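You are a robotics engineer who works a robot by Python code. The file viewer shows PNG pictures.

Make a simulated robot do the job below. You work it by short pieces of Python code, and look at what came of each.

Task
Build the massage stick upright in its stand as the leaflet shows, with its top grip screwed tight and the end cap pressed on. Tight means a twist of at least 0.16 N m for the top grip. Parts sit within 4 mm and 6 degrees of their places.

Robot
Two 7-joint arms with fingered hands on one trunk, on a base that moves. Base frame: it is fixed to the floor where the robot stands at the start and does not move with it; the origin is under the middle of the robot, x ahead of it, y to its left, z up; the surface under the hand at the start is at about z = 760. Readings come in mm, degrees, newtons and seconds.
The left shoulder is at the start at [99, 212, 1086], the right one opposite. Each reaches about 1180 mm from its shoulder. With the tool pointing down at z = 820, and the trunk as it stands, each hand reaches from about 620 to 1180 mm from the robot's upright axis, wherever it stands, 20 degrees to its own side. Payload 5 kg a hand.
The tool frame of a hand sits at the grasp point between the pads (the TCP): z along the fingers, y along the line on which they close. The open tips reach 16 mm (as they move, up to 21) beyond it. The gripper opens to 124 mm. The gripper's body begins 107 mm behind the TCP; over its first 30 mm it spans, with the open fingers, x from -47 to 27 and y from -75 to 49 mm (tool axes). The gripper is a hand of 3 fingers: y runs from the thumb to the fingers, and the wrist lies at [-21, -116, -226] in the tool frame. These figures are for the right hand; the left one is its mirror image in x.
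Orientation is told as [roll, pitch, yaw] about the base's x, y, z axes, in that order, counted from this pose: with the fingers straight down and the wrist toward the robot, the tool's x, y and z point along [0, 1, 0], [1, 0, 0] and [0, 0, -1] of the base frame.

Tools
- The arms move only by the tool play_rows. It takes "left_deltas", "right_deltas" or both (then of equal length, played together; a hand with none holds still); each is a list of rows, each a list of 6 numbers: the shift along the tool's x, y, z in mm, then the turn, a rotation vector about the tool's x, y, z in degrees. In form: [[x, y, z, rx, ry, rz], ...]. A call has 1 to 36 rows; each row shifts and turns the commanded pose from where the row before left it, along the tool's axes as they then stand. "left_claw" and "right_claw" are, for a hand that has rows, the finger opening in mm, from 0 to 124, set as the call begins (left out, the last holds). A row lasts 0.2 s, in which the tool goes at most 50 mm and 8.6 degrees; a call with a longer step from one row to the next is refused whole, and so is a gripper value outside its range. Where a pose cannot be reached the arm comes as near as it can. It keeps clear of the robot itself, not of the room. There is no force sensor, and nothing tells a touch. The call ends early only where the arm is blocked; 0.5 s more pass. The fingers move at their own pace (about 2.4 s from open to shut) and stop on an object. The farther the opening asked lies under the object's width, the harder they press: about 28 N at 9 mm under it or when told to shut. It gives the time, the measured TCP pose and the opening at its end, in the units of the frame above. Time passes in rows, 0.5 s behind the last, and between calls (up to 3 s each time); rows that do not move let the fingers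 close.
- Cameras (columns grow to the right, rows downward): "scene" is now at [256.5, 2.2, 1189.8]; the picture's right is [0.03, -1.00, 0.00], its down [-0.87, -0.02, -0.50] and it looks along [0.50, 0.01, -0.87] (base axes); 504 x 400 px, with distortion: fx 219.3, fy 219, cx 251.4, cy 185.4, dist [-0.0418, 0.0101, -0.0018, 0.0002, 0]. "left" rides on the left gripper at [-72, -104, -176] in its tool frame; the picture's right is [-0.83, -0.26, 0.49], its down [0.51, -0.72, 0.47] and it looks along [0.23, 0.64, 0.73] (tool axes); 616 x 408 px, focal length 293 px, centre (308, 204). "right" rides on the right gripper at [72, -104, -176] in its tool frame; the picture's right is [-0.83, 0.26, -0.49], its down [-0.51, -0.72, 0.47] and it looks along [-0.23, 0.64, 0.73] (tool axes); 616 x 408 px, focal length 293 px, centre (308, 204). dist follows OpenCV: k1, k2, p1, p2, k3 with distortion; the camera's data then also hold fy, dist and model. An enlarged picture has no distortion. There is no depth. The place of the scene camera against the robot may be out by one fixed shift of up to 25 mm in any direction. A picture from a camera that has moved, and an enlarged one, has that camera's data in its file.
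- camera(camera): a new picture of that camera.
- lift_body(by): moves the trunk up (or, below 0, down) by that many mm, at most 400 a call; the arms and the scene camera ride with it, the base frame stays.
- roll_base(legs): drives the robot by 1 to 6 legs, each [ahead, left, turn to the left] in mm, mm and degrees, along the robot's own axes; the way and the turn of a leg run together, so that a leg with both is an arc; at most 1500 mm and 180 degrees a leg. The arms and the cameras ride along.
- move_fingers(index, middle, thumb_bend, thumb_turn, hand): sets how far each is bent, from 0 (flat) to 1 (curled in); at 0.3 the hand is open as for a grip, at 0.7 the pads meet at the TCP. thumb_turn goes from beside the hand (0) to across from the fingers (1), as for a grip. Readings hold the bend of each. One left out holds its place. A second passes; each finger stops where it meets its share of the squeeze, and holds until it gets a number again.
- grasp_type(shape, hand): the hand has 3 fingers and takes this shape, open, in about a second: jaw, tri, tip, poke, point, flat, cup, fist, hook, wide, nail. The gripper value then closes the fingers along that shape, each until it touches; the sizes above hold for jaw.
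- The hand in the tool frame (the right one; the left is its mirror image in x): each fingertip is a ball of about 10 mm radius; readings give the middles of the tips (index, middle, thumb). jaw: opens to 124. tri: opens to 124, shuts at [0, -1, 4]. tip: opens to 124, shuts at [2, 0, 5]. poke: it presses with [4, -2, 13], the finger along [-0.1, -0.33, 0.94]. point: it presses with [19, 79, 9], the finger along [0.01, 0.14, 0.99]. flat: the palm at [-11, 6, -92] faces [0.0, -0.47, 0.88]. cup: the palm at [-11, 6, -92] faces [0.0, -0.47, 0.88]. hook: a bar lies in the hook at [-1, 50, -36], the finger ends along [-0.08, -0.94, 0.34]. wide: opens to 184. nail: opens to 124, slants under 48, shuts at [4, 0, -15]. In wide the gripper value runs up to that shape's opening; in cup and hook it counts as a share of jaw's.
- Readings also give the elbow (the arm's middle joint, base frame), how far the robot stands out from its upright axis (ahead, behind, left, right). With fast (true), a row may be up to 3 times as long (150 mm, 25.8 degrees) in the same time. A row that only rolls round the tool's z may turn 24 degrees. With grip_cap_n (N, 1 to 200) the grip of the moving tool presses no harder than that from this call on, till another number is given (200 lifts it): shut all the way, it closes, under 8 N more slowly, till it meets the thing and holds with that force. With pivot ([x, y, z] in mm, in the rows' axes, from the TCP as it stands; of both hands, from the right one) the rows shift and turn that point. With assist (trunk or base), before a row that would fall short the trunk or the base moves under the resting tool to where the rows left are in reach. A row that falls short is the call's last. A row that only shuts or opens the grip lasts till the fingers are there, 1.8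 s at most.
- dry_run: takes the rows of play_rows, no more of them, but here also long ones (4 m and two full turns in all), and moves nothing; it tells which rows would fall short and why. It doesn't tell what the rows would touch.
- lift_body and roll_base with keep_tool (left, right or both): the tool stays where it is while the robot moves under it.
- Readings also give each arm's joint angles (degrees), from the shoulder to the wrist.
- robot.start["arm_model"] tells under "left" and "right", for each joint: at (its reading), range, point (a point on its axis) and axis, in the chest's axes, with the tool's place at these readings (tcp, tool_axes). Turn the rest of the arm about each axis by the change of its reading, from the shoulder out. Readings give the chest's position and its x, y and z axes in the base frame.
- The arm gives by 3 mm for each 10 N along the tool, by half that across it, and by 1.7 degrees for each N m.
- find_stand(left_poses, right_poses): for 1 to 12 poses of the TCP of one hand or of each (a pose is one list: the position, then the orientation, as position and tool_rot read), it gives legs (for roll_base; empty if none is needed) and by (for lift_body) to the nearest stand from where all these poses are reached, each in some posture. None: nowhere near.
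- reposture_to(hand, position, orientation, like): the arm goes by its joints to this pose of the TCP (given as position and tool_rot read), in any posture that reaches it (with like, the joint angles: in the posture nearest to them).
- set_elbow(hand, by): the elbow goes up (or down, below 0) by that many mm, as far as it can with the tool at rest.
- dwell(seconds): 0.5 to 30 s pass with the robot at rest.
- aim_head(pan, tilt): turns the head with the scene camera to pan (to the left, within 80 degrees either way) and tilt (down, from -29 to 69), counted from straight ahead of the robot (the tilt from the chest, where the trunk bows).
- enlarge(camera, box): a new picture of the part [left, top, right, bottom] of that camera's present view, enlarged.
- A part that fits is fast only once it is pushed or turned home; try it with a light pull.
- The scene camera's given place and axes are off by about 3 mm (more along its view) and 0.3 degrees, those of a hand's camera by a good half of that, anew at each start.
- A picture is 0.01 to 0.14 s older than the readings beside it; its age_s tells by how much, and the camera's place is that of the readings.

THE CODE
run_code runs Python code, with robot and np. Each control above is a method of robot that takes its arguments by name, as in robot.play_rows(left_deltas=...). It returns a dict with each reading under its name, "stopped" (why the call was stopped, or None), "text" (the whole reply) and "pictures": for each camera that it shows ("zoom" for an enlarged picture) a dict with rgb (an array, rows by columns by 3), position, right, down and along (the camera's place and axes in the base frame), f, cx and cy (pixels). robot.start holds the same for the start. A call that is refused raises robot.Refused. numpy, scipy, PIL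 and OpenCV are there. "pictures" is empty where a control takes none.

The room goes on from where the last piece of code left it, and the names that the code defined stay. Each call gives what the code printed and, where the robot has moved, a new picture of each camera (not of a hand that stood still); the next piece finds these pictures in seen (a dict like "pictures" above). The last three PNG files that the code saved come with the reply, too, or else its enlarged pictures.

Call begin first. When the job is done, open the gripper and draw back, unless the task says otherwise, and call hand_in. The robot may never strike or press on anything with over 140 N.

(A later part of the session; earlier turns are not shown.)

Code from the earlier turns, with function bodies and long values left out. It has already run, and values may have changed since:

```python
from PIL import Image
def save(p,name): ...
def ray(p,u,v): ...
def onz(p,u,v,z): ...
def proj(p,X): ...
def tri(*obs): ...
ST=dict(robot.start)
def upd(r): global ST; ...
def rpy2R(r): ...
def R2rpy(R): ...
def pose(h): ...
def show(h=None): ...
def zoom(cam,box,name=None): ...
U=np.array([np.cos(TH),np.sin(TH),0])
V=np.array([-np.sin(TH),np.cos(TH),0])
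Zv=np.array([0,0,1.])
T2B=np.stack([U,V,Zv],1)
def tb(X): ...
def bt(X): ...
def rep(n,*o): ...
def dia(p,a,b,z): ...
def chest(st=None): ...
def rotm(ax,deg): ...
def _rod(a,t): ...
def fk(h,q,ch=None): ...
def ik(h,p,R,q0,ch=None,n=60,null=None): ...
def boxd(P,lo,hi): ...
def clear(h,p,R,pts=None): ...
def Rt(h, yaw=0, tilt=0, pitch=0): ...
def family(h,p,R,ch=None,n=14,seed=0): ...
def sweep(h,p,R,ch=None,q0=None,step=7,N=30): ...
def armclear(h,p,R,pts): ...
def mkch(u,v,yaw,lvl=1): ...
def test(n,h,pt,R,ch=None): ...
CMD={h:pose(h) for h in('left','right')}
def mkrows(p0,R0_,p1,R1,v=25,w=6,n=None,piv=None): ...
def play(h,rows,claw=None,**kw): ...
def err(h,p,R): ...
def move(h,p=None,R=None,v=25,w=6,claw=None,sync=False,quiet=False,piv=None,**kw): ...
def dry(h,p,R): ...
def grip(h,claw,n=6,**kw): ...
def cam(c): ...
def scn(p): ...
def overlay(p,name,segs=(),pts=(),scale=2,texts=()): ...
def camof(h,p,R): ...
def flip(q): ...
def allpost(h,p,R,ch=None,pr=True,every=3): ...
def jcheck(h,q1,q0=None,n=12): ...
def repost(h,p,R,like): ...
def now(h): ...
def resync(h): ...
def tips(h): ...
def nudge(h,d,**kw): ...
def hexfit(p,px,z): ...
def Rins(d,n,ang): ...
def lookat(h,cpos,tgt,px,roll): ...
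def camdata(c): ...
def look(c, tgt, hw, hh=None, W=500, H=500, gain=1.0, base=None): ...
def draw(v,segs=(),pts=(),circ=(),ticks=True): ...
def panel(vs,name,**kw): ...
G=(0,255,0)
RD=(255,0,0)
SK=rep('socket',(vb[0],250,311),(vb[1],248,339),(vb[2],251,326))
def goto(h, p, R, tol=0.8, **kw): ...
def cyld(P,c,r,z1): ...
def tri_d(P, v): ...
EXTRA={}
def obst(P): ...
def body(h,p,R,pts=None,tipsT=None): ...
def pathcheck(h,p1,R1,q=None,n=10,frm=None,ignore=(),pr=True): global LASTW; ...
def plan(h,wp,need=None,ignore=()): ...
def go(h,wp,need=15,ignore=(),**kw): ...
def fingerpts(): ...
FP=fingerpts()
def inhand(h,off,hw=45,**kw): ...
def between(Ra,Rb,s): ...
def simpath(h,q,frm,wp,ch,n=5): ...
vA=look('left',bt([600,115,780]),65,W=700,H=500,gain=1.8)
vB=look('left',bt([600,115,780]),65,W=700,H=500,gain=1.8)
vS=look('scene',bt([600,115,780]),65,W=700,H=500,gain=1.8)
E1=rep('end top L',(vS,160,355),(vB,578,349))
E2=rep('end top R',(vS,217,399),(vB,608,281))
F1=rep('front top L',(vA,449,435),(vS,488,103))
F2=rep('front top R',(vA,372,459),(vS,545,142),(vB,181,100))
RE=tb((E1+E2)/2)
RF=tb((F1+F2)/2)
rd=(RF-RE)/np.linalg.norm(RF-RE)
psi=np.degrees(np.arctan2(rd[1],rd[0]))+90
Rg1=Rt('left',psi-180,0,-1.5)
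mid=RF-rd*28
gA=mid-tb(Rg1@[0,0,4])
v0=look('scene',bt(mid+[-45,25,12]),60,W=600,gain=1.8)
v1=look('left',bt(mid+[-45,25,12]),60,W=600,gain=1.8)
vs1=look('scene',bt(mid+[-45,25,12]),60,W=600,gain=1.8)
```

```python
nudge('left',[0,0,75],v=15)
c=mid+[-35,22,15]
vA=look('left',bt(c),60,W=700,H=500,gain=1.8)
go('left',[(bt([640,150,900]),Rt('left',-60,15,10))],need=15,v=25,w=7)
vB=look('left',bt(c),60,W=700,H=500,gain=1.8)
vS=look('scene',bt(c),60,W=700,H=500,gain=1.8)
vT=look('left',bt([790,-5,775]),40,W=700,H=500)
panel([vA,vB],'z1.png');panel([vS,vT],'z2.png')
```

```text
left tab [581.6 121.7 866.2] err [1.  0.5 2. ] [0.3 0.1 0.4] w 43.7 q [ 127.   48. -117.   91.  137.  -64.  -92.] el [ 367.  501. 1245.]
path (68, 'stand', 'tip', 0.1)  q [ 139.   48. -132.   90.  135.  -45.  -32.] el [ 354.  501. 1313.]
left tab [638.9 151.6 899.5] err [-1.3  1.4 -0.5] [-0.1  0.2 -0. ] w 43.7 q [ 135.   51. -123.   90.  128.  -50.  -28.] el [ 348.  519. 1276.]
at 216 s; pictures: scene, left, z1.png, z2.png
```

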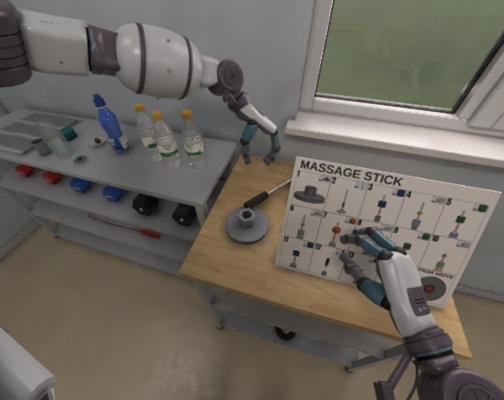

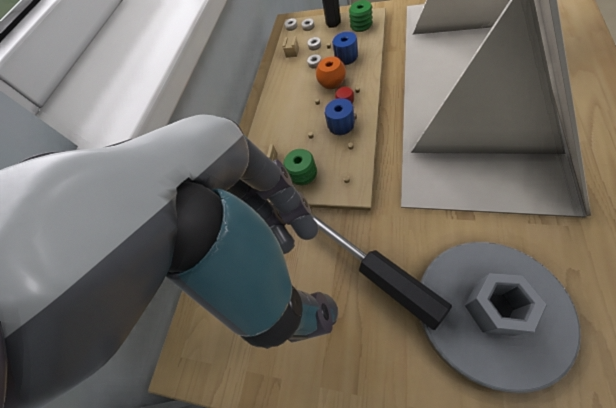

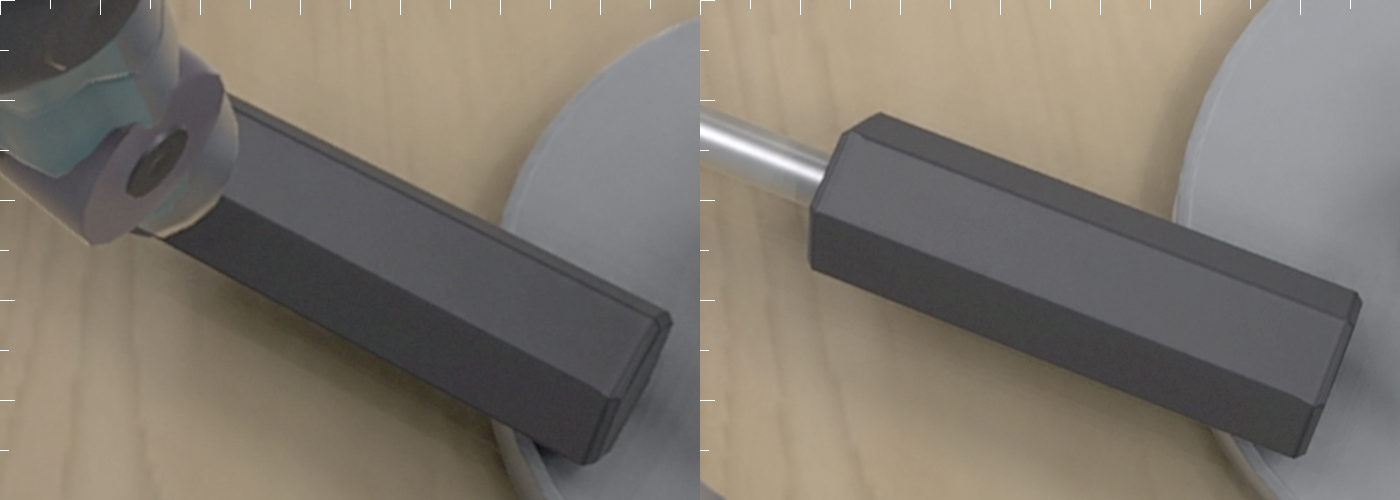

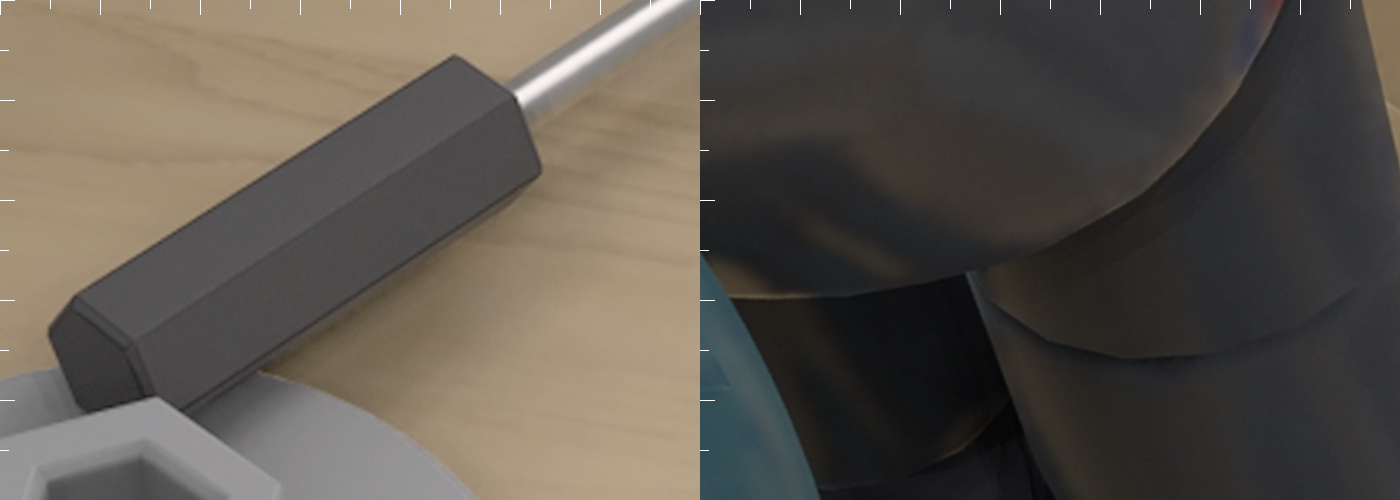

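```python
from scipy.optimize import least_squares
def hexv(x,end,k):
    c=bt(x[:3]);az,el,ro=np.radians(x[3:6]);d=bt([np.cos(az)*np.cos(el),np.sin(az)*np.cos(el),np.sin(el)])
    n=np.cross(Zv,d);n/=np.linalg.norm(n);up=np.cross(d,n);a=ro+np.radians(60*k)
    return c-d*x[7]*(end=='r')+x[6]*(n*np.cos(a)+up*np.sin(a))
obs=[(vA,'r',1,609,397),(vA,'r',2,656,316),(vA,'r',0,586,462),(vB,'r',1,612,405),(vB,'r',2,646,320),(vB,'r',0,595,457),(vB,'r',3,657,292),(vB,'f',1,114,209),(vB,'f',2,147,132),(vB,'f',0,112,267),(vB,'f',3,181,113),(vS,'r',1,78,295),(vS,'r',2,135,342),(vS,'f',1,455,56),(vS,'f',2,516,97),(vS,'f',3,541,172)]
sol=least_squares(lambda x:np.concatenate([(proj(v,hexv(x,e,k))-[a,b])/v['scale'] for v,e,k,a,b in obs]),[603,108,788,-33,-3,0,15,86]);x=sol.x;print(x,np.abs(sol.fun).max())
az,el=np.radians(x[3:5]);rd=np.array([np.cos(az)*np.cos(el),np.sin(az)*np.cos(el),np.sin(el)]);RF=x[:3].copy();RE=RF-rd*x[7]
nh=np.cross(Zv,rd);nh/=np.linalg.norm(nh);up=np.cross(rd,nh)
def Rflat(ydir,xdir,tilt):
    R=T2B@np.stack([xdir,ydir,np.cross(xdir,ydir)],1);return R@rotm([0,1,0],-tilt)
a=np.radians(x[5]-30);yA=nh*np.cos(a)+up*np.sin(a)       # fingers low on the far-left side
a=np.radians(x[5]+30);yB=-(nh*np.cos(a)+up*np.sin(a))    # fingers low on the leaflet side
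TIPS=False
for n,R,sg in[('A',Rflat(yA,-rd,-6),-1),('B',Rflat(yB,rd,6),1)]:
    g2=RF-rd*(24 if n=='B' else 20)-tb(R@[0,0,4])
    print(n,g2,[(g2+tb(R@t)).round(1).tolist() for t in np.array([[-8,27,5],[16,27,5],[0,-27,3.6]])],clear('left',bt(g2),R)[:3],'fp min z',(g2+(FP@R.T)@T2B)[:,2].min(), 'stand',obst(bt(g2)+FP@R.T)['stand'].min())
    dT=R.T@bt(rd)
    for ang in([32] if n=='A' else [-88,-148]):
        Ri=Rins(dT,np.array([0,1.,0]),ang)
        wp=[(bt(g2+[0,0,40]),R),(bt([580,140,865]),between(R,Ri,.33)),(bt([550,150,895]),between(R,Ri,.66)),(bt([520,150,905]),Ri),(bt([483,142,905]),Ri),(bt([483,142,858]),Ri)]
        for q0 in ([[95,45,-80,100,60,-95,120],[70,35,-50,100,40,-110,105]] if n=='A' else [[100,48,-85,95,100,-70,-65],[70,40,-45,95,85,-95,-65]]):
            q=ik('left',bt(g2),R,q0)[0];print('  ',ang,q.round(),simpath('left',q,(bt(g2),R),wp,None))
TIPS=True
```

```text
[605.  110.  786.7 -33.1  -4.4  -1.5  14.4  87.9] 2.1113861626781856
A [590.  122.3 791.6] [[605.9, 135.8, 772.0], [586.8, 149.8, 776.0], [576.8, 101.2, 802.7]] [(25, 'table', 'fing'), (66, 'stand', 'fing'), (83, 'leaf', 'wrist')] fp min z 764.4892176899084 stand 36.871294270195946
   32 [ 96.  46. -78.  97.  72. -98. 111.] [(33, [98, 74, -101, 112], 1090), (73, [120, 58, -76, 122], 1102), (95, [133, 18, -49, 149], 1115), (77, [131, -38, -31, 171], 941), (75, [135, -42, -33, 171], 942), (40, [130, -47, -27, 171], 903)]
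   32 [  76.   38.  -48.   97.   55. -114.  103.] [(33, [98, 62, -114, 106], 997), (73, [120, 52, -87, 114], 1001), (95, [133, 23, -54, 134], 1031), (77, [131, -33, -28, 162], 915), (75, [135, -36, -30, 162], 914), (40, [130, -42, -24, 164], 884)]
B [584.5 121.2 792. ] [[564.5, 108.3, 776.2], [584.9, 96.3, 772.2], [598.7, 142.3, 801.8]] [(27, 'stand', 'fing'), (28, 'table', 'fing'), (58, 'leaf', 'flange')] fp min z 761.6439399845101 stand 7.448742945486588
   -88 [106.  41. -92.  92.  92. -84. -60.] [(33, [94, 94, -87, -59], 1140), (37, [117, 73, -64, -51], 1149), (40, [134, 31, -41, -28], 1138), (44, [137, -49, -39, 22], 1087), (36, [140, -51, -42, 21], 1086), (12, [136, -58, -43, 25], 1062)]
   -88 [  82.   35.  -55.   92.   72. -106.  -63.] [(33, [94, 74, -109, -62], 991), (37, [117, 63, -85, -60], 990), (40, [134, 39, -52, -50], 1004), (44, [137, -8, -22, -35], 909), (36, [140, -11, -23, -35], 904), (12, [136, -15, -17, -37], 882)]
   -148 [106.  41. -92.  92.  92. -84. -60.] [(33, [94, 94, -87, -59], 1140), (47, [109, 97, -64, -84], 1137), (64, [114, 126, -44, -132], 1132), (19, [106, 140, -65, -171], 947), (19, [112, 140, -62, -171], 950), (-7, [108, 133, -67, -171], 902)]
   -148 [  82.   35.  -55.   92.   72. -106.  -63.] [(33, [94, 74, -109, -62], 991), (47, [109, 83, -86, -84], 986), (64, [114, 106, -64, -120], 978), (19, [106, 131, -72, -164], 891), (19, [112, 131, -69, -163], 893), (-7, [108, 129, -71, -168], 878)]
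at 216 s; pictures: none, as the robot has not moved
```

```python
Rg=Rflat(yA,-rd,-4)
cg=RF-rd*21
g2=cg-tb(Rg@[0,0,3.6])
zt=tb(Rg[:,2])
go('left',[(bt([625,140,900]),Rt('left',0,0,15)),(bt(g2-zt*30+[0,0,40]),Rg)],need=15,v=25,w=7,claw=38)
show('left')
r=upd(robot.set_elbow(hand='left',by=1050-ST['left_elbow'][2]));resync('left');show('left');now('left')
go('left',[(bt(g2-zt*22+[0,0,4]),Rg)],need=5,v=12)
print(tips('left'))
v1=look('left',bt(cg),50,W=600,gain=1.8);vs1=look('scene',bt(cg),50,W=600,gain=1.8)
hs=[(hexv(x,'f',k),hexv(x,'r',k),G) for k in range(4)]
panel([v1,vs1],'z1.png',segs=hs,pts=[(bt(t),RD) for t in tips('left')])
```

```text
path (64, 'leaf', 'cam', 1.0)  q [ 154.   39. -146.  109.   82.  -45.   76.] el [ 353.  451. 1402.]
path (63, 'table', 'tip', 1.0)  q [ 147.   34. -145.   99.  109.  -61.  110.] el [ 389.  410. 1373.]
left tab [625.6 142.  900.6] err [0.3 2.1 0.6] [-0.3 -0.   0.5] w 39.2 q [ 138.   50. -122.  108.   74.  -61.   72.] el [ 346.  510. 1299.]
left tab [601.9 136.  859. ] err [0.7 2.5 2.4] [ 0.2 -0.1  0.2] w 39.2 q [ 132.   44. -122.   98.   95.  -76.  114.] el [ 380.  472. 1282.]
left [574.4, 225.5, 859.0] [9.2, 31.2, 68.5] w 39.2 q [131.8, 44.2, -121.8, 97.8, 94.9, -75.9, 113.5] el [303.9, 524.5, 1281.9]
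t 220.2 stopped None base [-130.1, -3.1, 0.1] chest [-72.9, -0.3, 1228.5] [0.877, 0.0, -0.4805]
left [574.3, 224.8, 855.9] [9.2, 31.3, 68.3] w 39.2 q [88.2, 44.8, -60.1, 97.9, 67.1, -108.6, 108.3] el [266.5, 527.5, 1050.0]
t 222.8 stopped None base [-130.1, -3.1, 0.1] chest [-72.6, 0.4, 1228.4] [0.8763, 0.0001, -0.4817]
clear [(65, 'table', 'tip'), (68, 'stand', 'tip'), (80, 'bottles', 'fore')] elz 1050.0
path (23, 'table', 'tip', 1.0)  q [  86.   44.  -62.   97.   65. -105.  108.] el [ 336.  478. 1033.]
left tab [596.8 130.3 815.5] err [-0.8 -0.6  1.6] [0. 0. 0.] w 39.2 q [  88.   45.  -65.   97.   67. -104.  109.] el [ 341.  484. 1047.]
[[614.2 144.6 795.2]
 [594.5 158.9 798.3]
 [582.3 107.1 828.4]]
at 224 s; pictures: scene, left, z1.png
```

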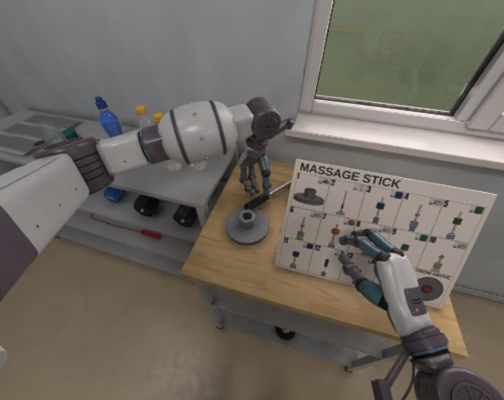

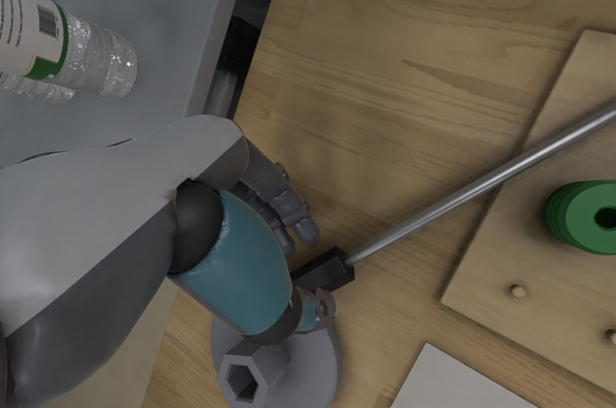

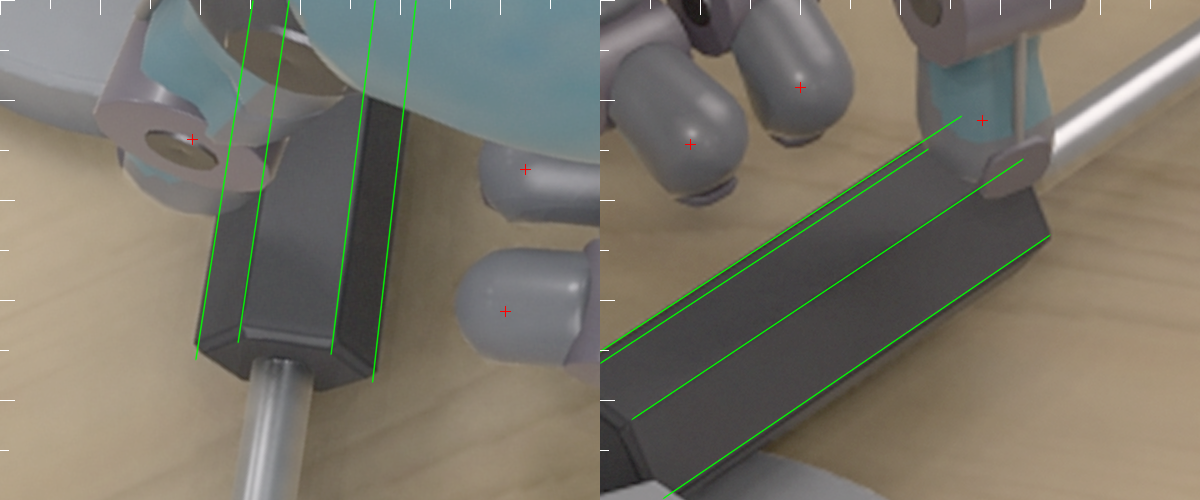

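```python
g2=g2-rd*2
move('left',bt(g2-zt*10),v=6,claw=35)
move('left',bt(g2),v=5)
def hexrel():
    return [[round(float((t-RF)@a),1) for a in(-rd,yA,np.cross(-rd,yA))] for t in tips('left')]
print(hexrel())
v0=look('left',bt(cg),50,W=600,gain=1.8)
grip('left',0,n=2,grip_cap_n=22);grip('left',None,n=3);print(hexrel())
v1=look('left',bt(cg),50,W=600,gain=1.8)
nudge('left',[0,0,15],v=5);print(ST['left_width'],ST['left_fingertips'])
a=cam('left')
for i in range(3):
    upd(robot.dwell(seconds=3.5));print(ST['left_width'],ST['left_fingertips'])
b=cam('left')
v2=look('left',bt(cg+[0,0,15]),50,W=600,gain=1.8)
panel([v0,v1,v2],'z1.png')
Image.fromarray(np.hstack([a['rgb'][50:350,250:],b['rgb'][50:350,250:]])).resize((1464,600),Image.BICUBIC).save('z2.png')
```

```text
left tab [590.3 128.1 801.7] err [-1.   0.4  1.7] [ 0.2 -0.1  0.1] w 36.7 q [  86.   45.  -65.   98.   66. -103.  110.] el [ 336.  482. 1040.]
left tab [586.6 123.3 792.3] err [-0.5 -0.7  0.8] [ 0.2 -0.1  0.1] w 36.7 q [  86.   45.  -65.   98.   65. -102.  110.] el [ 334.  478. 1032.]
[[15.7, 25.8, 1.5], [39.7, 26.6, 0.5], [22.9, -30.6, 0.0]]
left width 22.9 [0.64, 0.63, 0.62, 1.0] [[-9.1, 19.0, 5.0], [16.6, 19.4, 4.5], [0.0, -20.5, 3.2]]
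left width 22.3 [0.64, 0.63, 0.63, 1.0] [[-9.1, 19.0, 5.0], [14.6, 20.4, 5.2], [0.0, -20.5, 3.2]]
[[14.6, 17.9, 1.9], [38.3, 19.3, 0.5], [23.5, -21.6, -0.4]]
left tab [586.2 122.9 806.9] err [-0.8 -1.1  0.4] [0.1 0.1 0.1] w 21.6 q [  86.   45.  -65.   98.   66. -104.  110.] el [ 335.  481. 1041.]
21.6 [[-9.1, 19.0, 5.0], [14.6, 20.4, 5.2], [-1.9, -21.1, 1.9]]
19.4 [[-8.6, 19.2, 4.7], [14.6, 20.4, 5.2], [-1.9, -21.1, 1.9]]
19.4 [[-8.6, 19.2, 4.7], [14.6, 20.4, 5.2], [-1.9, -21.1, 1.9]]
20.6 [[-8.0, 18.1, 4.7], [14.6, 20.4, 5.2], [-1.9, -21.1, 1.9]]
at 240 s; pictures: scene, left, z1.png, z2.png
```

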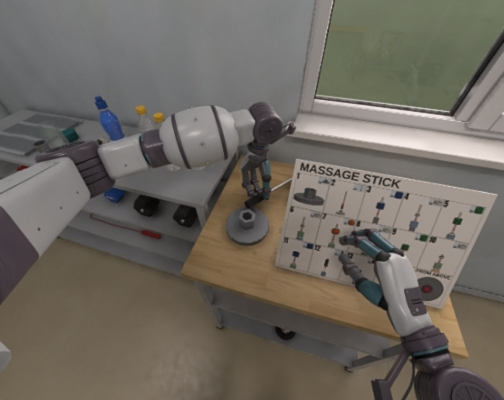

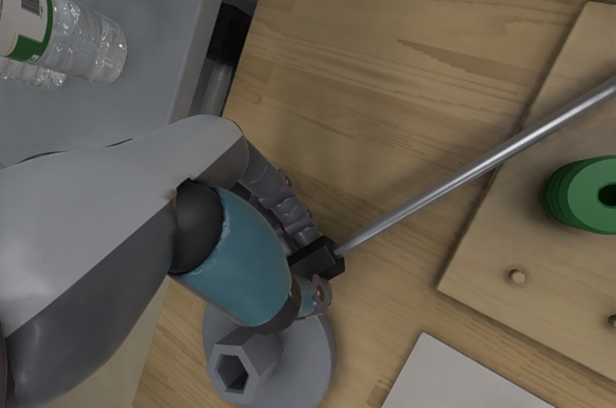

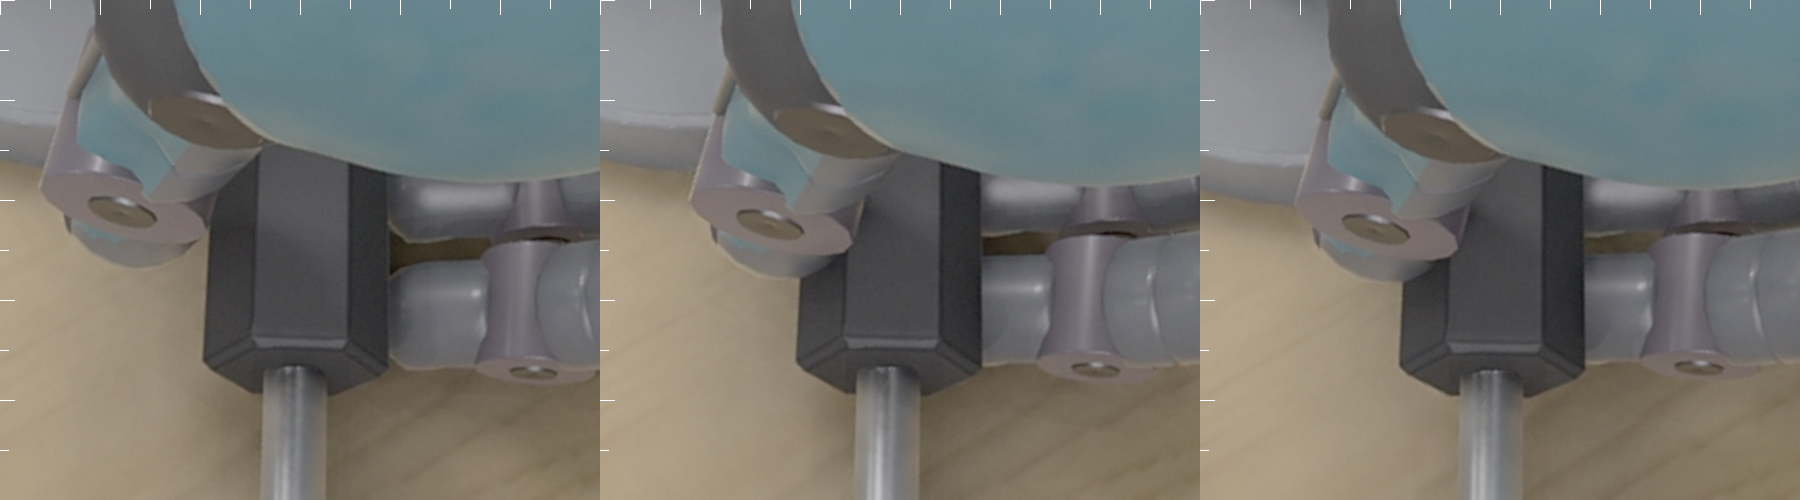

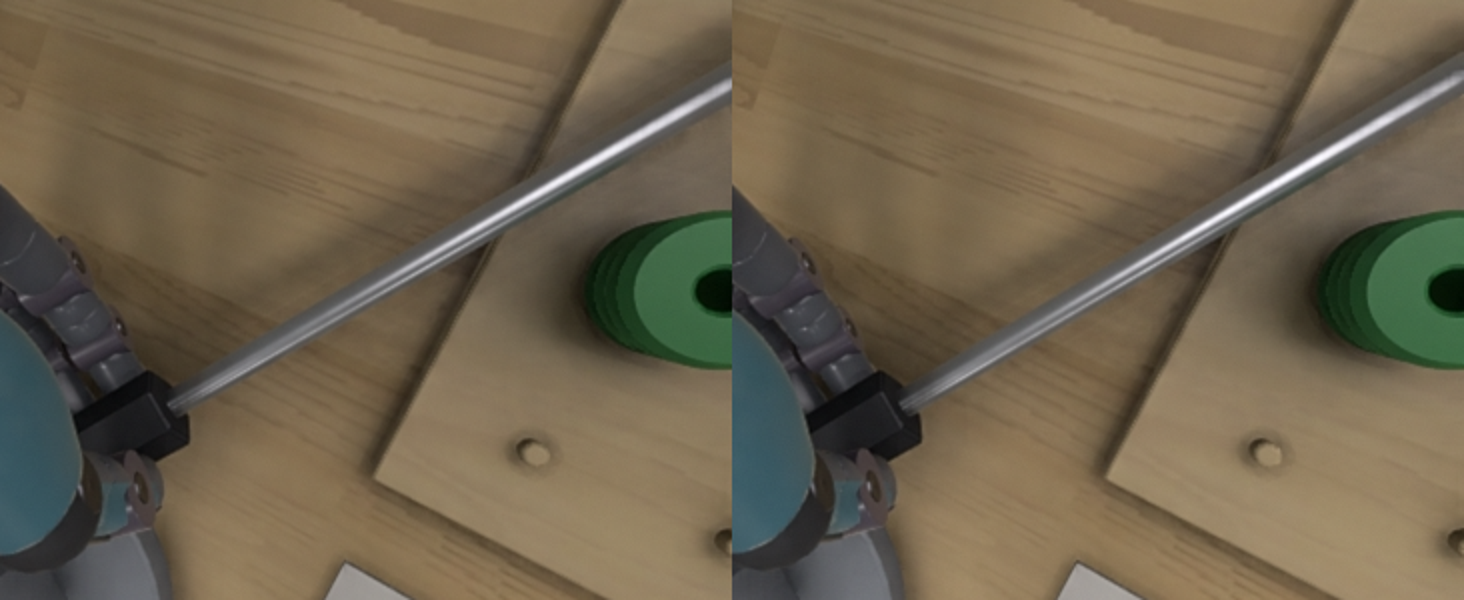

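```python
p,R=pose('left')
dT=Rg.T@bt(rd);nT=np.array([0,1.,0]);bT=Rg.T@bt(RE-rd*1.5-g2)
Ri=Rins(dT,nT,32)
pt=SK+[0,0,18]-Ri@bT
wp=[(bt([586,138,860]),between(Rg,Ri,.25)),(bt([560,150,895]),between(Rg,Ri,.62)),(bt([515,148,905]),between(Rg,Ri,.93)),(pt,Ri)]
plan('left',wp,need=15)
rows=[];frm=CMD['left']
for w_ in wp: rows+=mkrows(*frm,*w_,v=12,w=3.5);frm=w_
print(len(rows))
r=play('left',rows);CMD['left']=wp[-1];show('left');print(err('left',*wp[-1]),ST['left_fingertips'])
vt=[look(cn,SK+[0,0,325],35,gain=1.3) for cn in('scene','right')]
vb=[look(cn,SK+[0,0,15],35,gain=1.8) for cn in('scene','right','left')]
ax=[(SK-[0,0,50],SK+[0,0,400],G)]
panel(vt,'z1.png',segs=ax);panel(vb,'z2.png',segs=ax)
```

```text
path (25, 'stand', 'tip', 0.1)  q [ 81.  57. -58. 115.  58. -86. 117.] el [ 271.  563. 1057.]
path (64, 'stand', 'tip', 0.1)  q [ 62.  72. -53. 131.  24. -52. 140.] el [ 158.  643. 1083.]
path (64, 'stand', 'tip', 0.7)  q [ 20.  63. -26. 133. -32. -36. 171.] el [ 40. 635. 988.]
path (59, 'stand', 'tip', 0.6)  q [  7.  52. -15. 133. -45. -29. 171.] el [-43. 596. 923.]
30
left [452.6, 215.6, 901.4] [-86.2, -0.1, 40.6] w 20.7 q [7.5, 52.4, -15.0, 133.3, -46.0, -29.1, 172.8] el [-132.2, 586.2, 928.1]
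t 246.3 stopped None base [-130.2, -3.1, 0.1] chest [-71.0, 0.1, 1227.7] [0.8763, 0.0, -0.4817]
(array([-0.5, -0.4, -1.2]), array([-0.1, -0.2, -0.1])) [[-8.0, 18.1, 4.7], [14.6, 20.4, 5.2], [-0.4, -20.3, 3.0]]
at 246 s; pictures: scene, left, z1.png, z2.png
```

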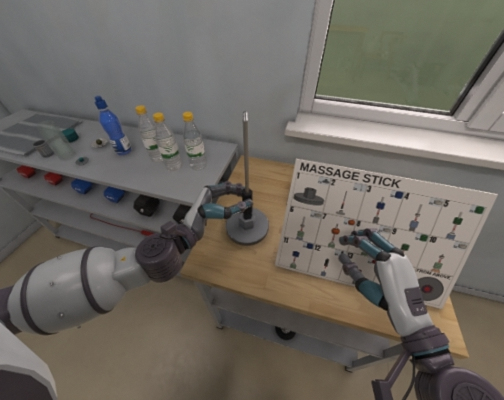

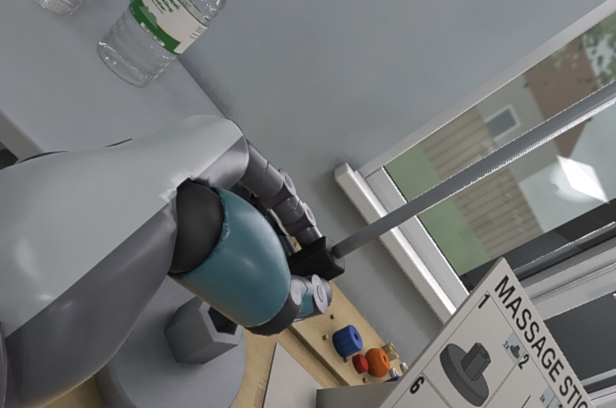

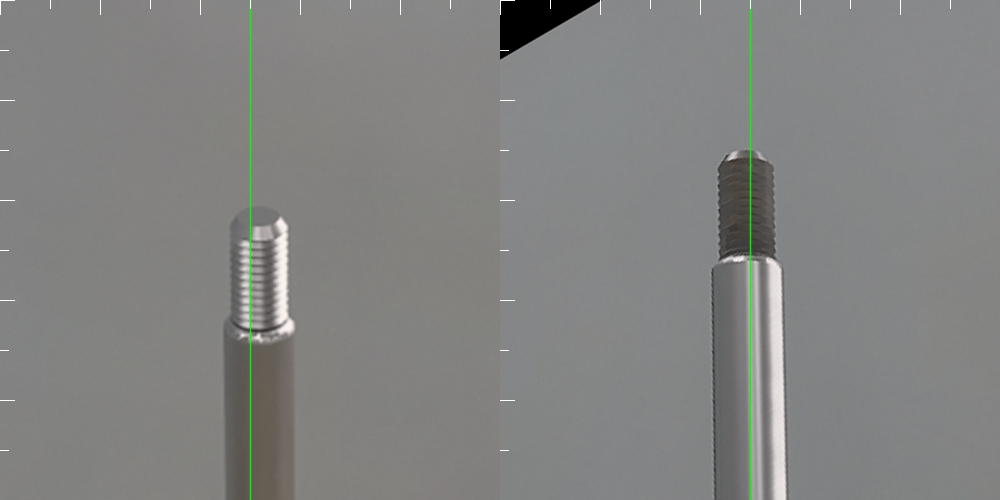

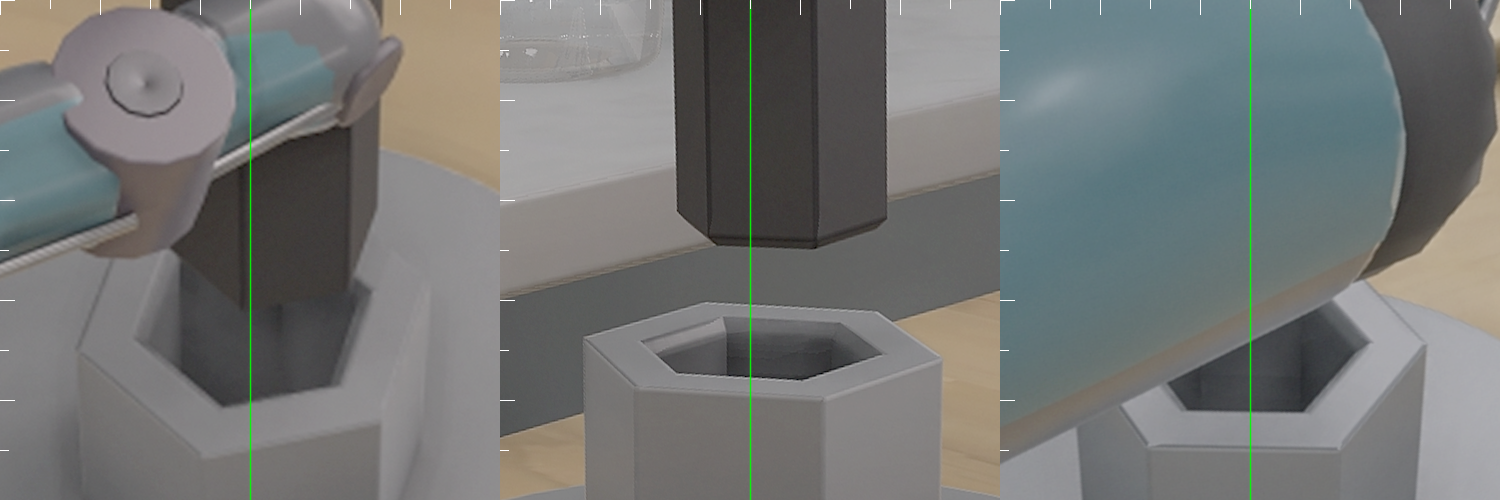

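```python
p,R=CMD['left']
Rn=rotm(V,0.8)@R
pn=p+R@bT-Rn@bT+bt([-0.5,3.3,0])
move('left',pn-[0,0,5],Rn,v=5,quiet=True)
move('left',pn-[0,0,14],Rn,v=5)
vb=[look(cn,SK+[0,0,5],30,gain=1.8) for cn in('scene','right')]
panel(vb,'z2.png',segs=ax)
```

```text
left tab [480.1 147.6 890.4] err [-0.7 -0.8  1.8] [ 0.   0.1 -0.1] w 20.1 q [  5.  48. -11. 132. -40. -25. 165.] el [-65. 580. 904.]
at 248 s; pictures: scene, left, z2.png
```

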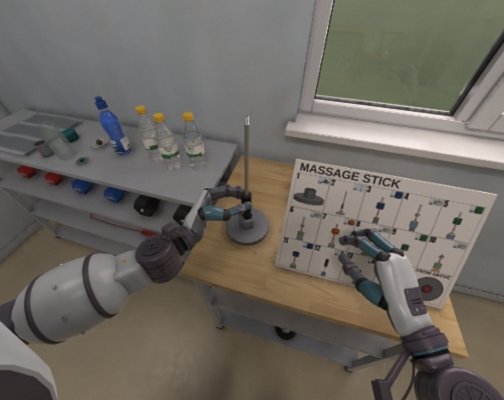

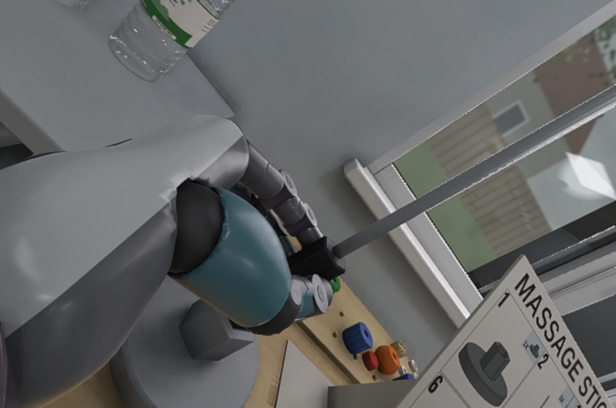

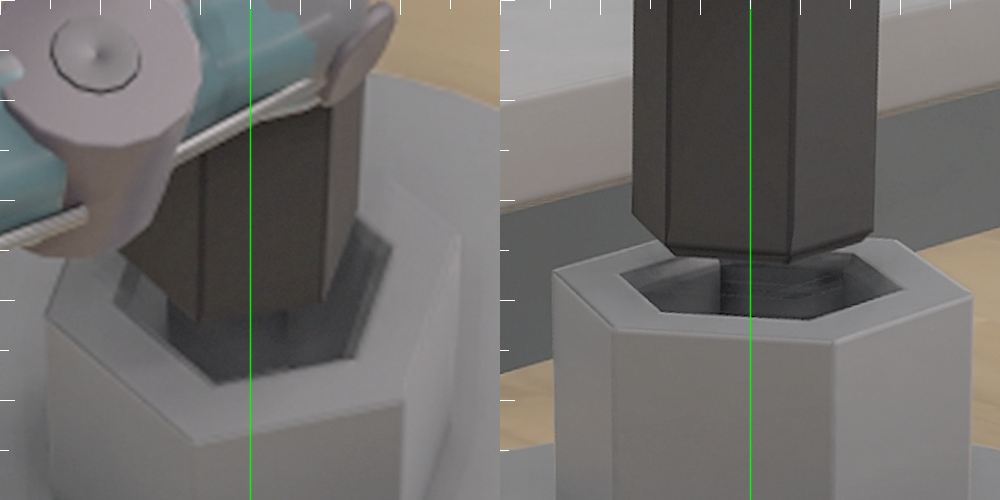

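```python
nudge('left',[-0.5,-1.7,-2],v=3,quiet=True)
nudge('left',[0,0,-22],v=4)
vb=[look(cn,SK+[0,0,15],45,gain=1.8) for cn in('scene','right')]
vt=[look(cn,SK+[0,0,290],35,gain=1.3) for cn in('right',)]
panel(vb+vt,'z2.png',segs=ax);print(ST['left_fingertips'])
```

```text
left tab [481.  146.5 865.5] err [0.5 0.1 0.9] [ 0.   0.1 -0. ] w 20.1 q [  4.  38.  -7. 130. -32. -18. 150.] el [-103.  528.  860.]
[[-8.4, 18.6, 5.4], [14.6, 20.4, 5.2], [-1.1, -20.2, 3.2]]
at 250 s; pictures: scene, left, z2.png
```

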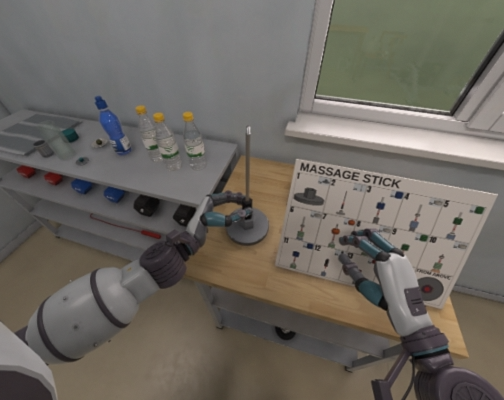

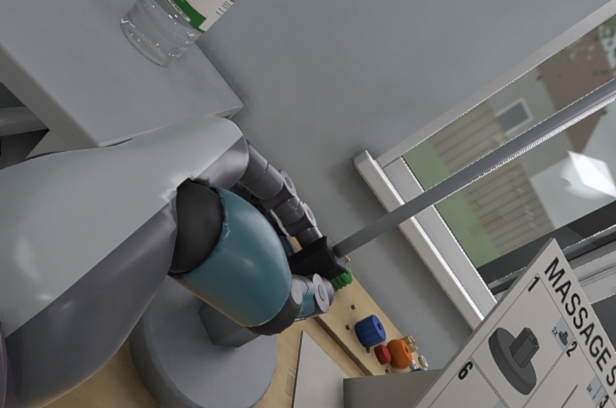

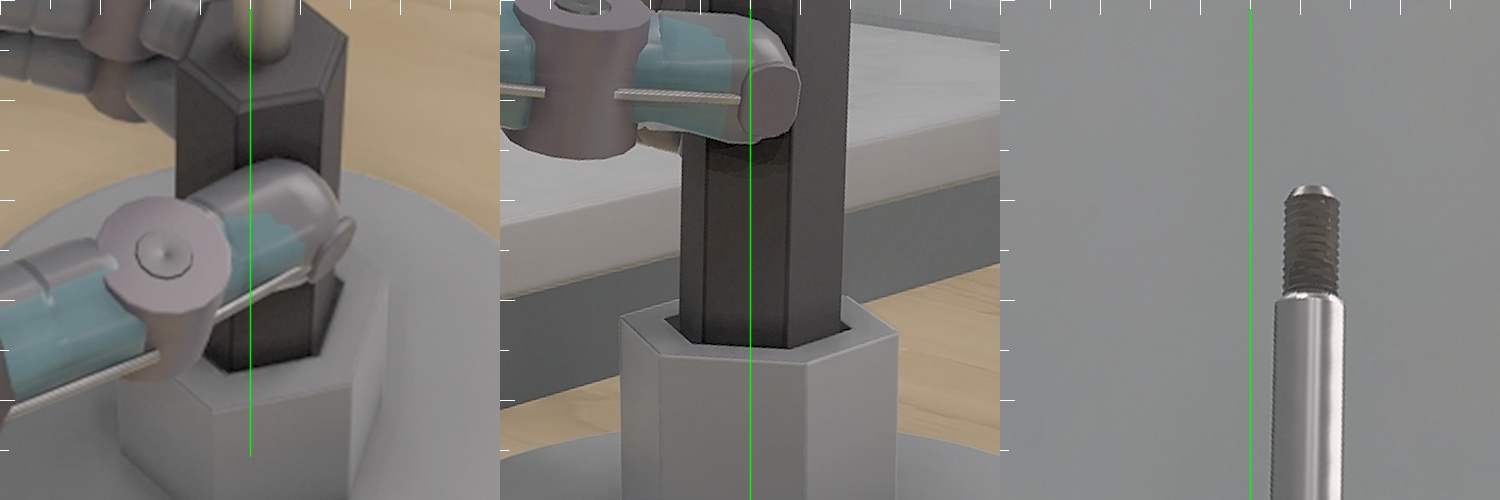

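```python
p,R=CMD['left']
Q=rotm(V,-0.9)@rotm(U,-0.3);c0=SK
move('left',c0+Q@(p-c0)-[0,0,19],Q@R,v=4)
grip('left',27,n=2);grip('left',70,n=2)
vb=[look(cn,SK+[0,0,25],45,gain=1.8) for cn in('scene','right')]
vt=[look(cn,SK+[0,0,270],35,gain=1.3) for cn in('scene','right',)]
panel(vb,'z2.png',segs=ax);panel(vt,'z1.png',segs=ax)
```

```text
left tab [479.  145.9 846. ] err [-0.6 -1.   0.4] [-0.2 -0.   0.1] w 19.6 q [  3.  33.  -5. 127. -32. -13. 147.] el [-126.  497.  841.]
left width 26.1 [0.61, 0.61, 0.61, 1.0] [[-8.9, 23.7, 6.2], [15.9, 23.6, 4.3], [-1.0, -23.9, 3.9]]
left width 68.5 [0.48, 0.48, 0.48, 1.0] [[-8.5, 43.5, 4.8], [16.3, 45.1, 5.8], [0.0, -46.2, 4.5]]
at 254 s; pictures: scene, left, z2.png, z1.png
```

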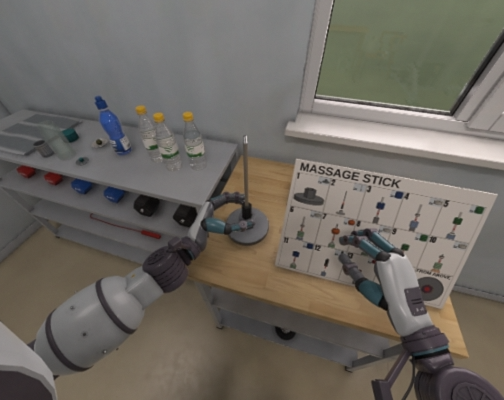

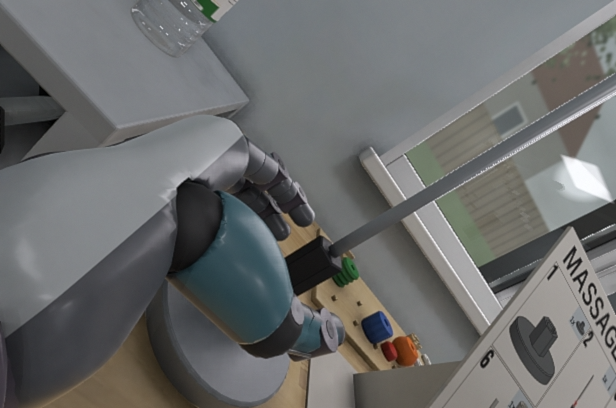

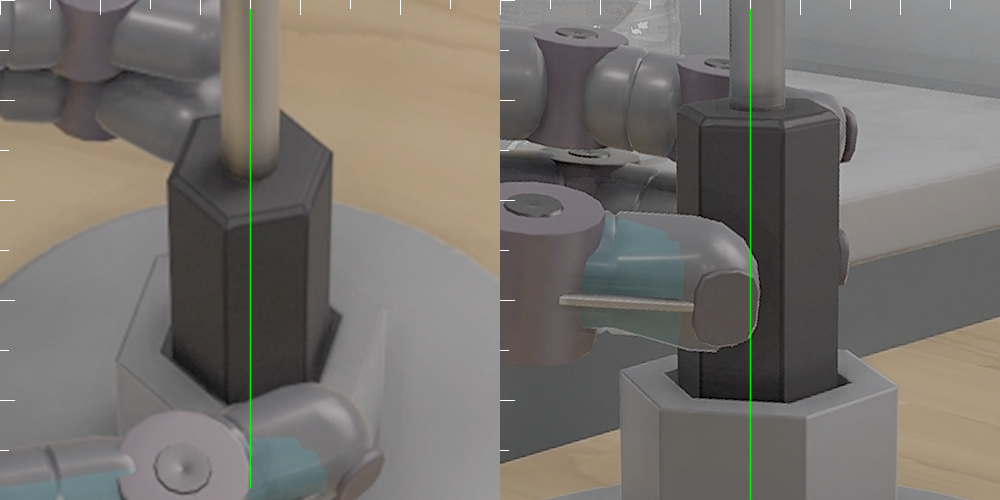

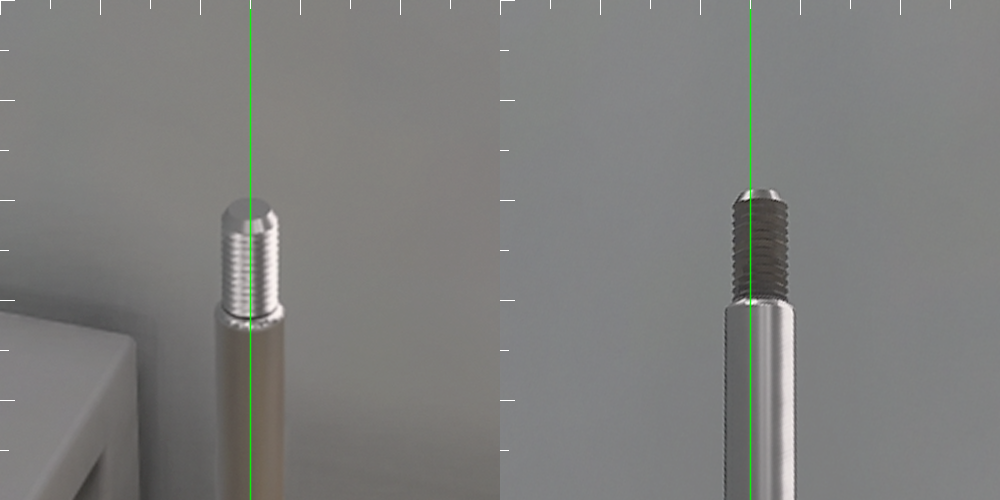

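```python
p,R=CMD['left']
move('left',p-R[:,2]*60+[0,0,12],v=12)
EXTRA['rod']=((483,142),7,1097)
go('left',[(bt([420,230,1000]),Rt('left',0,60,0))],need=15)
p,R=lookat('right',bt([410,-340,1260]),bt([483,142,1050]),(150,210),-10);print(tb(p),R2rpy(R))
wp=[(bt([370,-230,1040]),between(CMD['right'][1],R,.4)),(p,R)]
plan('right',wp)
```

```text
left tab [446.6 197.5 863.5] err [-1.4 -0.3  2.1] [-0.3  0.   0.1] w 68.5 q [ -6.  35.   4. 130. -29.  -8. 148.] el [-171.  520.  877.]
path (54, 'stand', 'tip', 0.1) IKFAIL q [-65.  76.  70. 134. -29.   8. 171.] el [ -33.  697. 1212.]
Traceback (most recent call last):
  File "code84", line 5, in <module>
    go('left',[(bt([420,230,1000]),Rt('left',0,60,0))],need=15)
    ~~^^^^^^^^^^^^^^^^^^^^^^^^^^^^^^^^^^^^^^^^^^^^^^^^^^^^^^^^^
  File "code54", line 18, in go
    plan(h,wp,need,ignore)
    ~~~~^^^^^^^^^^^^^^^^^^
  File "code54", line 15, in plan
    if need is not None and m<need: raise RuntimeError(f'clearance {m}')
                                    ^^^^^^^^^^^^^^^^^^^^^^^^^^^^^^^^^^^^
RuntimeError: clearance -999
at 256 s; pictures: scene, left
```

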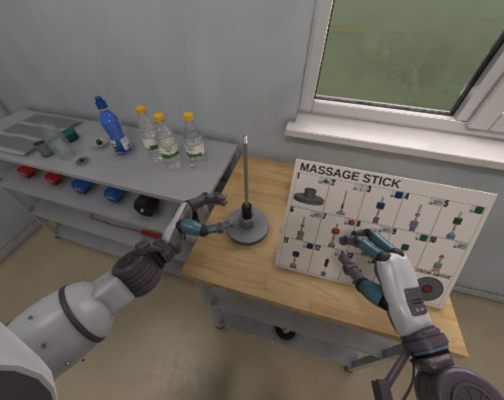

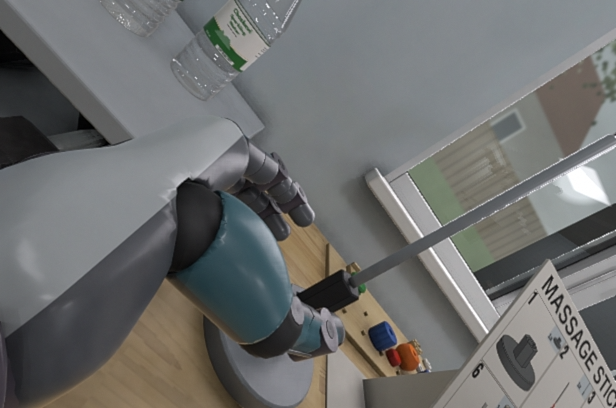

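```python
wpL=[(bt([480,235,900]),Rt('left',25,50,0)),(bt([540,250,1000]),Rt('left',5,35,0)),(bt([560,240,1130]),Rt('left',-40,32,0))]
plan('left',wpL)
p,R=lookat('right',bt([410,-340,1260]),bt([483,142,1050]),(150,210),-10);print(tb(p),R2rpy(R))
wpR=[(bt([370,-230,1040]),between(CMD['right'][1],R,.4)),(p,R)]
plan('right',wpR)
```

```text
path (50, 'cart', 'fing', 0.1)  q [-22.  84.  21. 138.   4. -36. 138.] el [  42.  690. 1168.]
path (65, 'rod', 'tip', 0.1)  q [-25.  90.  47. 128.  68. -38.  74.] el [  87.  684. 1215.]
path (78, 'bottles', 'fing', 0.1)  q [-23. 105.  56. 104. 134. -56.  -4.] el [ 179.  646. 1297.]
[ 539.5 -194.7 1164.7] [ 18.4 -35.1  60.8]
path (48, 'leaf', 'tip', 0.1)  q [ 39.  91. -32. 139.  70.  12.  17.] el [-127. -680. 1217.]
path (80, 'leaf', 'tip', 0.4)  q [116.  63. -80. 107. -35.  39. 139.] el [ 102. -643. 1212.]
at 256 s; pictures: none, as the robot has not moved
```

```python
go('right',wpR,need=30,v=30)
pH=bt([560,260,1170]);RH=Rt('left',-50,32,0)
fs=allpost('left',pH,RH,every=5)
dry('left',*wpL[0])
```

```text
path (48, 'leaf', 'tip', 0.1)  q [ 39.  91. -32. 139.  70.  12.  17.] el [-127. -680. 1217.]
path (80, 'leaf', 'tip', 0.4)  q [116.  63. -80. 107. -35.  39. 139.] el [ 102. -643. 1212.]
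right tab [ 372.2 -233.6 1037.9] err [ 2.7 -3.2 -2.1] [ 0.1  0.1 -0.1] w 20.5 q [ 39.  92. -33. 139.  68.  12.  20.] el [-128. -677. 1221.]
right tab [ 540.9 -198.4 1163.3] err [ 2.  -3.5 -1.4] [-0.2  0.4  0.1] w 20.5 q [107.  61. -69. 106. -42.  42. 144.] el [ 106. -640. 1182.]
family
   [  5. 144.  -6.  97.  19.  60. 119.] el [ 203.  473. 1560.] (278, 'wall')
   [  5. 129.   9.  97.  -3.  57. 137.] el [ 188.  556. 1489.] (280, 'wall')
   [ -2. 117.  27.  97. -22.  61. 152.] el [ 186.  609. 1404.] (280, 'wall')
   [-18. 109.  52.  97. -36.  66. 163.] el [ 193.  632. 1332.] (271, 'bottles')
   [-39. 106.  78.  97. -44.  70. 169.] el [ 202.  638. 1280.] (254, 'bottles')
family
   [ -1. 119.  24.  97. 161. -60. -30.] el [ 186.  602. 1419.] (280, 'wall')
   [-15. 110.  47.  97. 146. -65. -19.] el [ 192.  630. 1343.] (275, 'bottles')
   [-35. 107.  73.  97. 137. -70. -12.] el [ 201.  637. 1288.] (257, 'bottles')
   [-56. 106.  99.  97. 131. -74.  -7.] el [ 210.  637. 1243.] (241, 'bottles')
family
   [ 168.   69. -137.   97.  148.  -64.  -20.] el [ 191.  627. 1354.] (278, 'bottles')
   [ 149.   73. -111.   97.  139.  -69.  -13.] el [ 199.  637. 1296.] (259, 'bottles')
   [127.  74. -85.  97. 132. -73.  -8.] el [ 209.  637. 1250.] (244, 'bottles')
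   [106.  72. -59.  97. 125. -79.  -4.] el [ 221.  631. 1202.] (226, 'bottles')
   [ 88.  65. -33.  97. 116. -87.   1.] el [ 242.  609. 1138.] (198, 'bottles')
   [  78.   52.  -10.   97.  104. -102.    7.] el [ 281.  549. 1054.] (154, 'bottles')
family
   [  77.   41.    2.   97.  -85.  114. -171.] el [ 315.  482. 1006.] (124, 'bottles')
family
   [ 168.   68. -138.   97.  -31.   64.  160.] el [ 190.  626. 1355.] (279, 'bottles')
   [ 149.   73. -112.   97.  -41.   69.  167.] el [ 199.  637. 1297.] (260, 'bottles')
every row is in reach
left fingertips at the last pose, as now bent (base frame): [[480.0, 321.0, 904.0], [472.0, 334.0, 885.0], [401.0, 276.0, 898.0]]
at 261 s; pictures: scene, right
```

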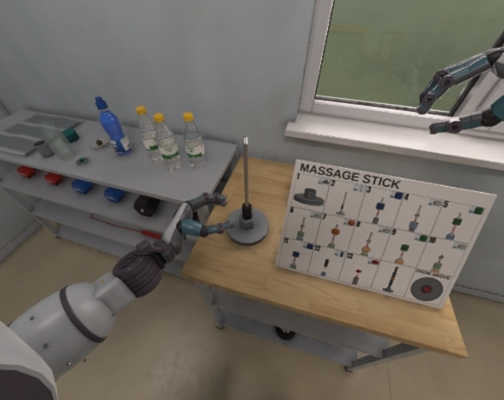

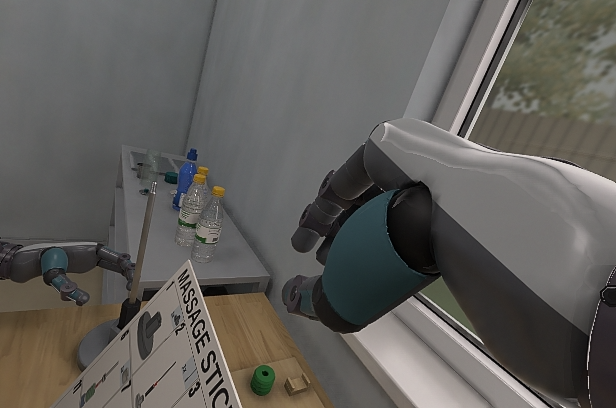

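```python
RC=CMD['left'][1]
wpL=[(bt([500,235,900]),between(RC,Rg,.15)),(bt([600,225,920]),between(RC,Rg,.55)),(bt([650,190,1000]),Rt('left',20,20,15)),(bt([670,120,1100]),Rt('left',-45,30,0))]
go('left',wpL,need=20,v=25,w=6)
```

```text
path (46, 'rod', 'tip', 0.6)  q [ -4.  64.   3. 133. -11. -26. 153.] el [ -39.  655. 1025.]
path (45, 'rod', 'tip', 0.2)  q [ 56.  68. -31. 122.  53. -68. 111.] el [ 160.  632. 1063.]
path (47, 'bottles', 'knuckle', 0.2)  q [ 80.  57. -39. 110.  62. -86.  72.] el [ 272.  564. 1068.]
path (103, 'bottles', 'fore', 0.9)  q [ 89.  45. -34.  88.  95. -85.   7.] el [ 344.  489. 1072.]
left tab [497.4 234.1 901.1] err [-2.4 -1.3  1.1] [-0.3  0.  -0. ] w 68.5 q [ -4.  61.   5. 133.  -6. -26. 147.] el [ -50.  647. 1006.]
left tab [597.7 224.1 921.5] err [-2.2 -1.3  1.5] [-0.1 -0.   0.2] w 68.5 q [ 53.  66. -26. 122.  53. -70. 110.] el [ 158.  629. 1041.]
left tab [ 648.   191.2 1000.9] err [-2.2  0.9  0.9] [ 0.2 -0.1  0. ] w 68.5 q [ 79.  55. -36. 110.  61. -88.  71.] el [ 273.  557. 1052.]
left tab [ 667.9  119.8 1100.8] err [-2.  -0.6  0.8] [-0.1 -0.  -0.3] w 68.5 q [ 88.  43. -31.  89.  93. -87.   8.] el [ 345.  481. 1059.]
at 268 s; pictures: scene, left
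```

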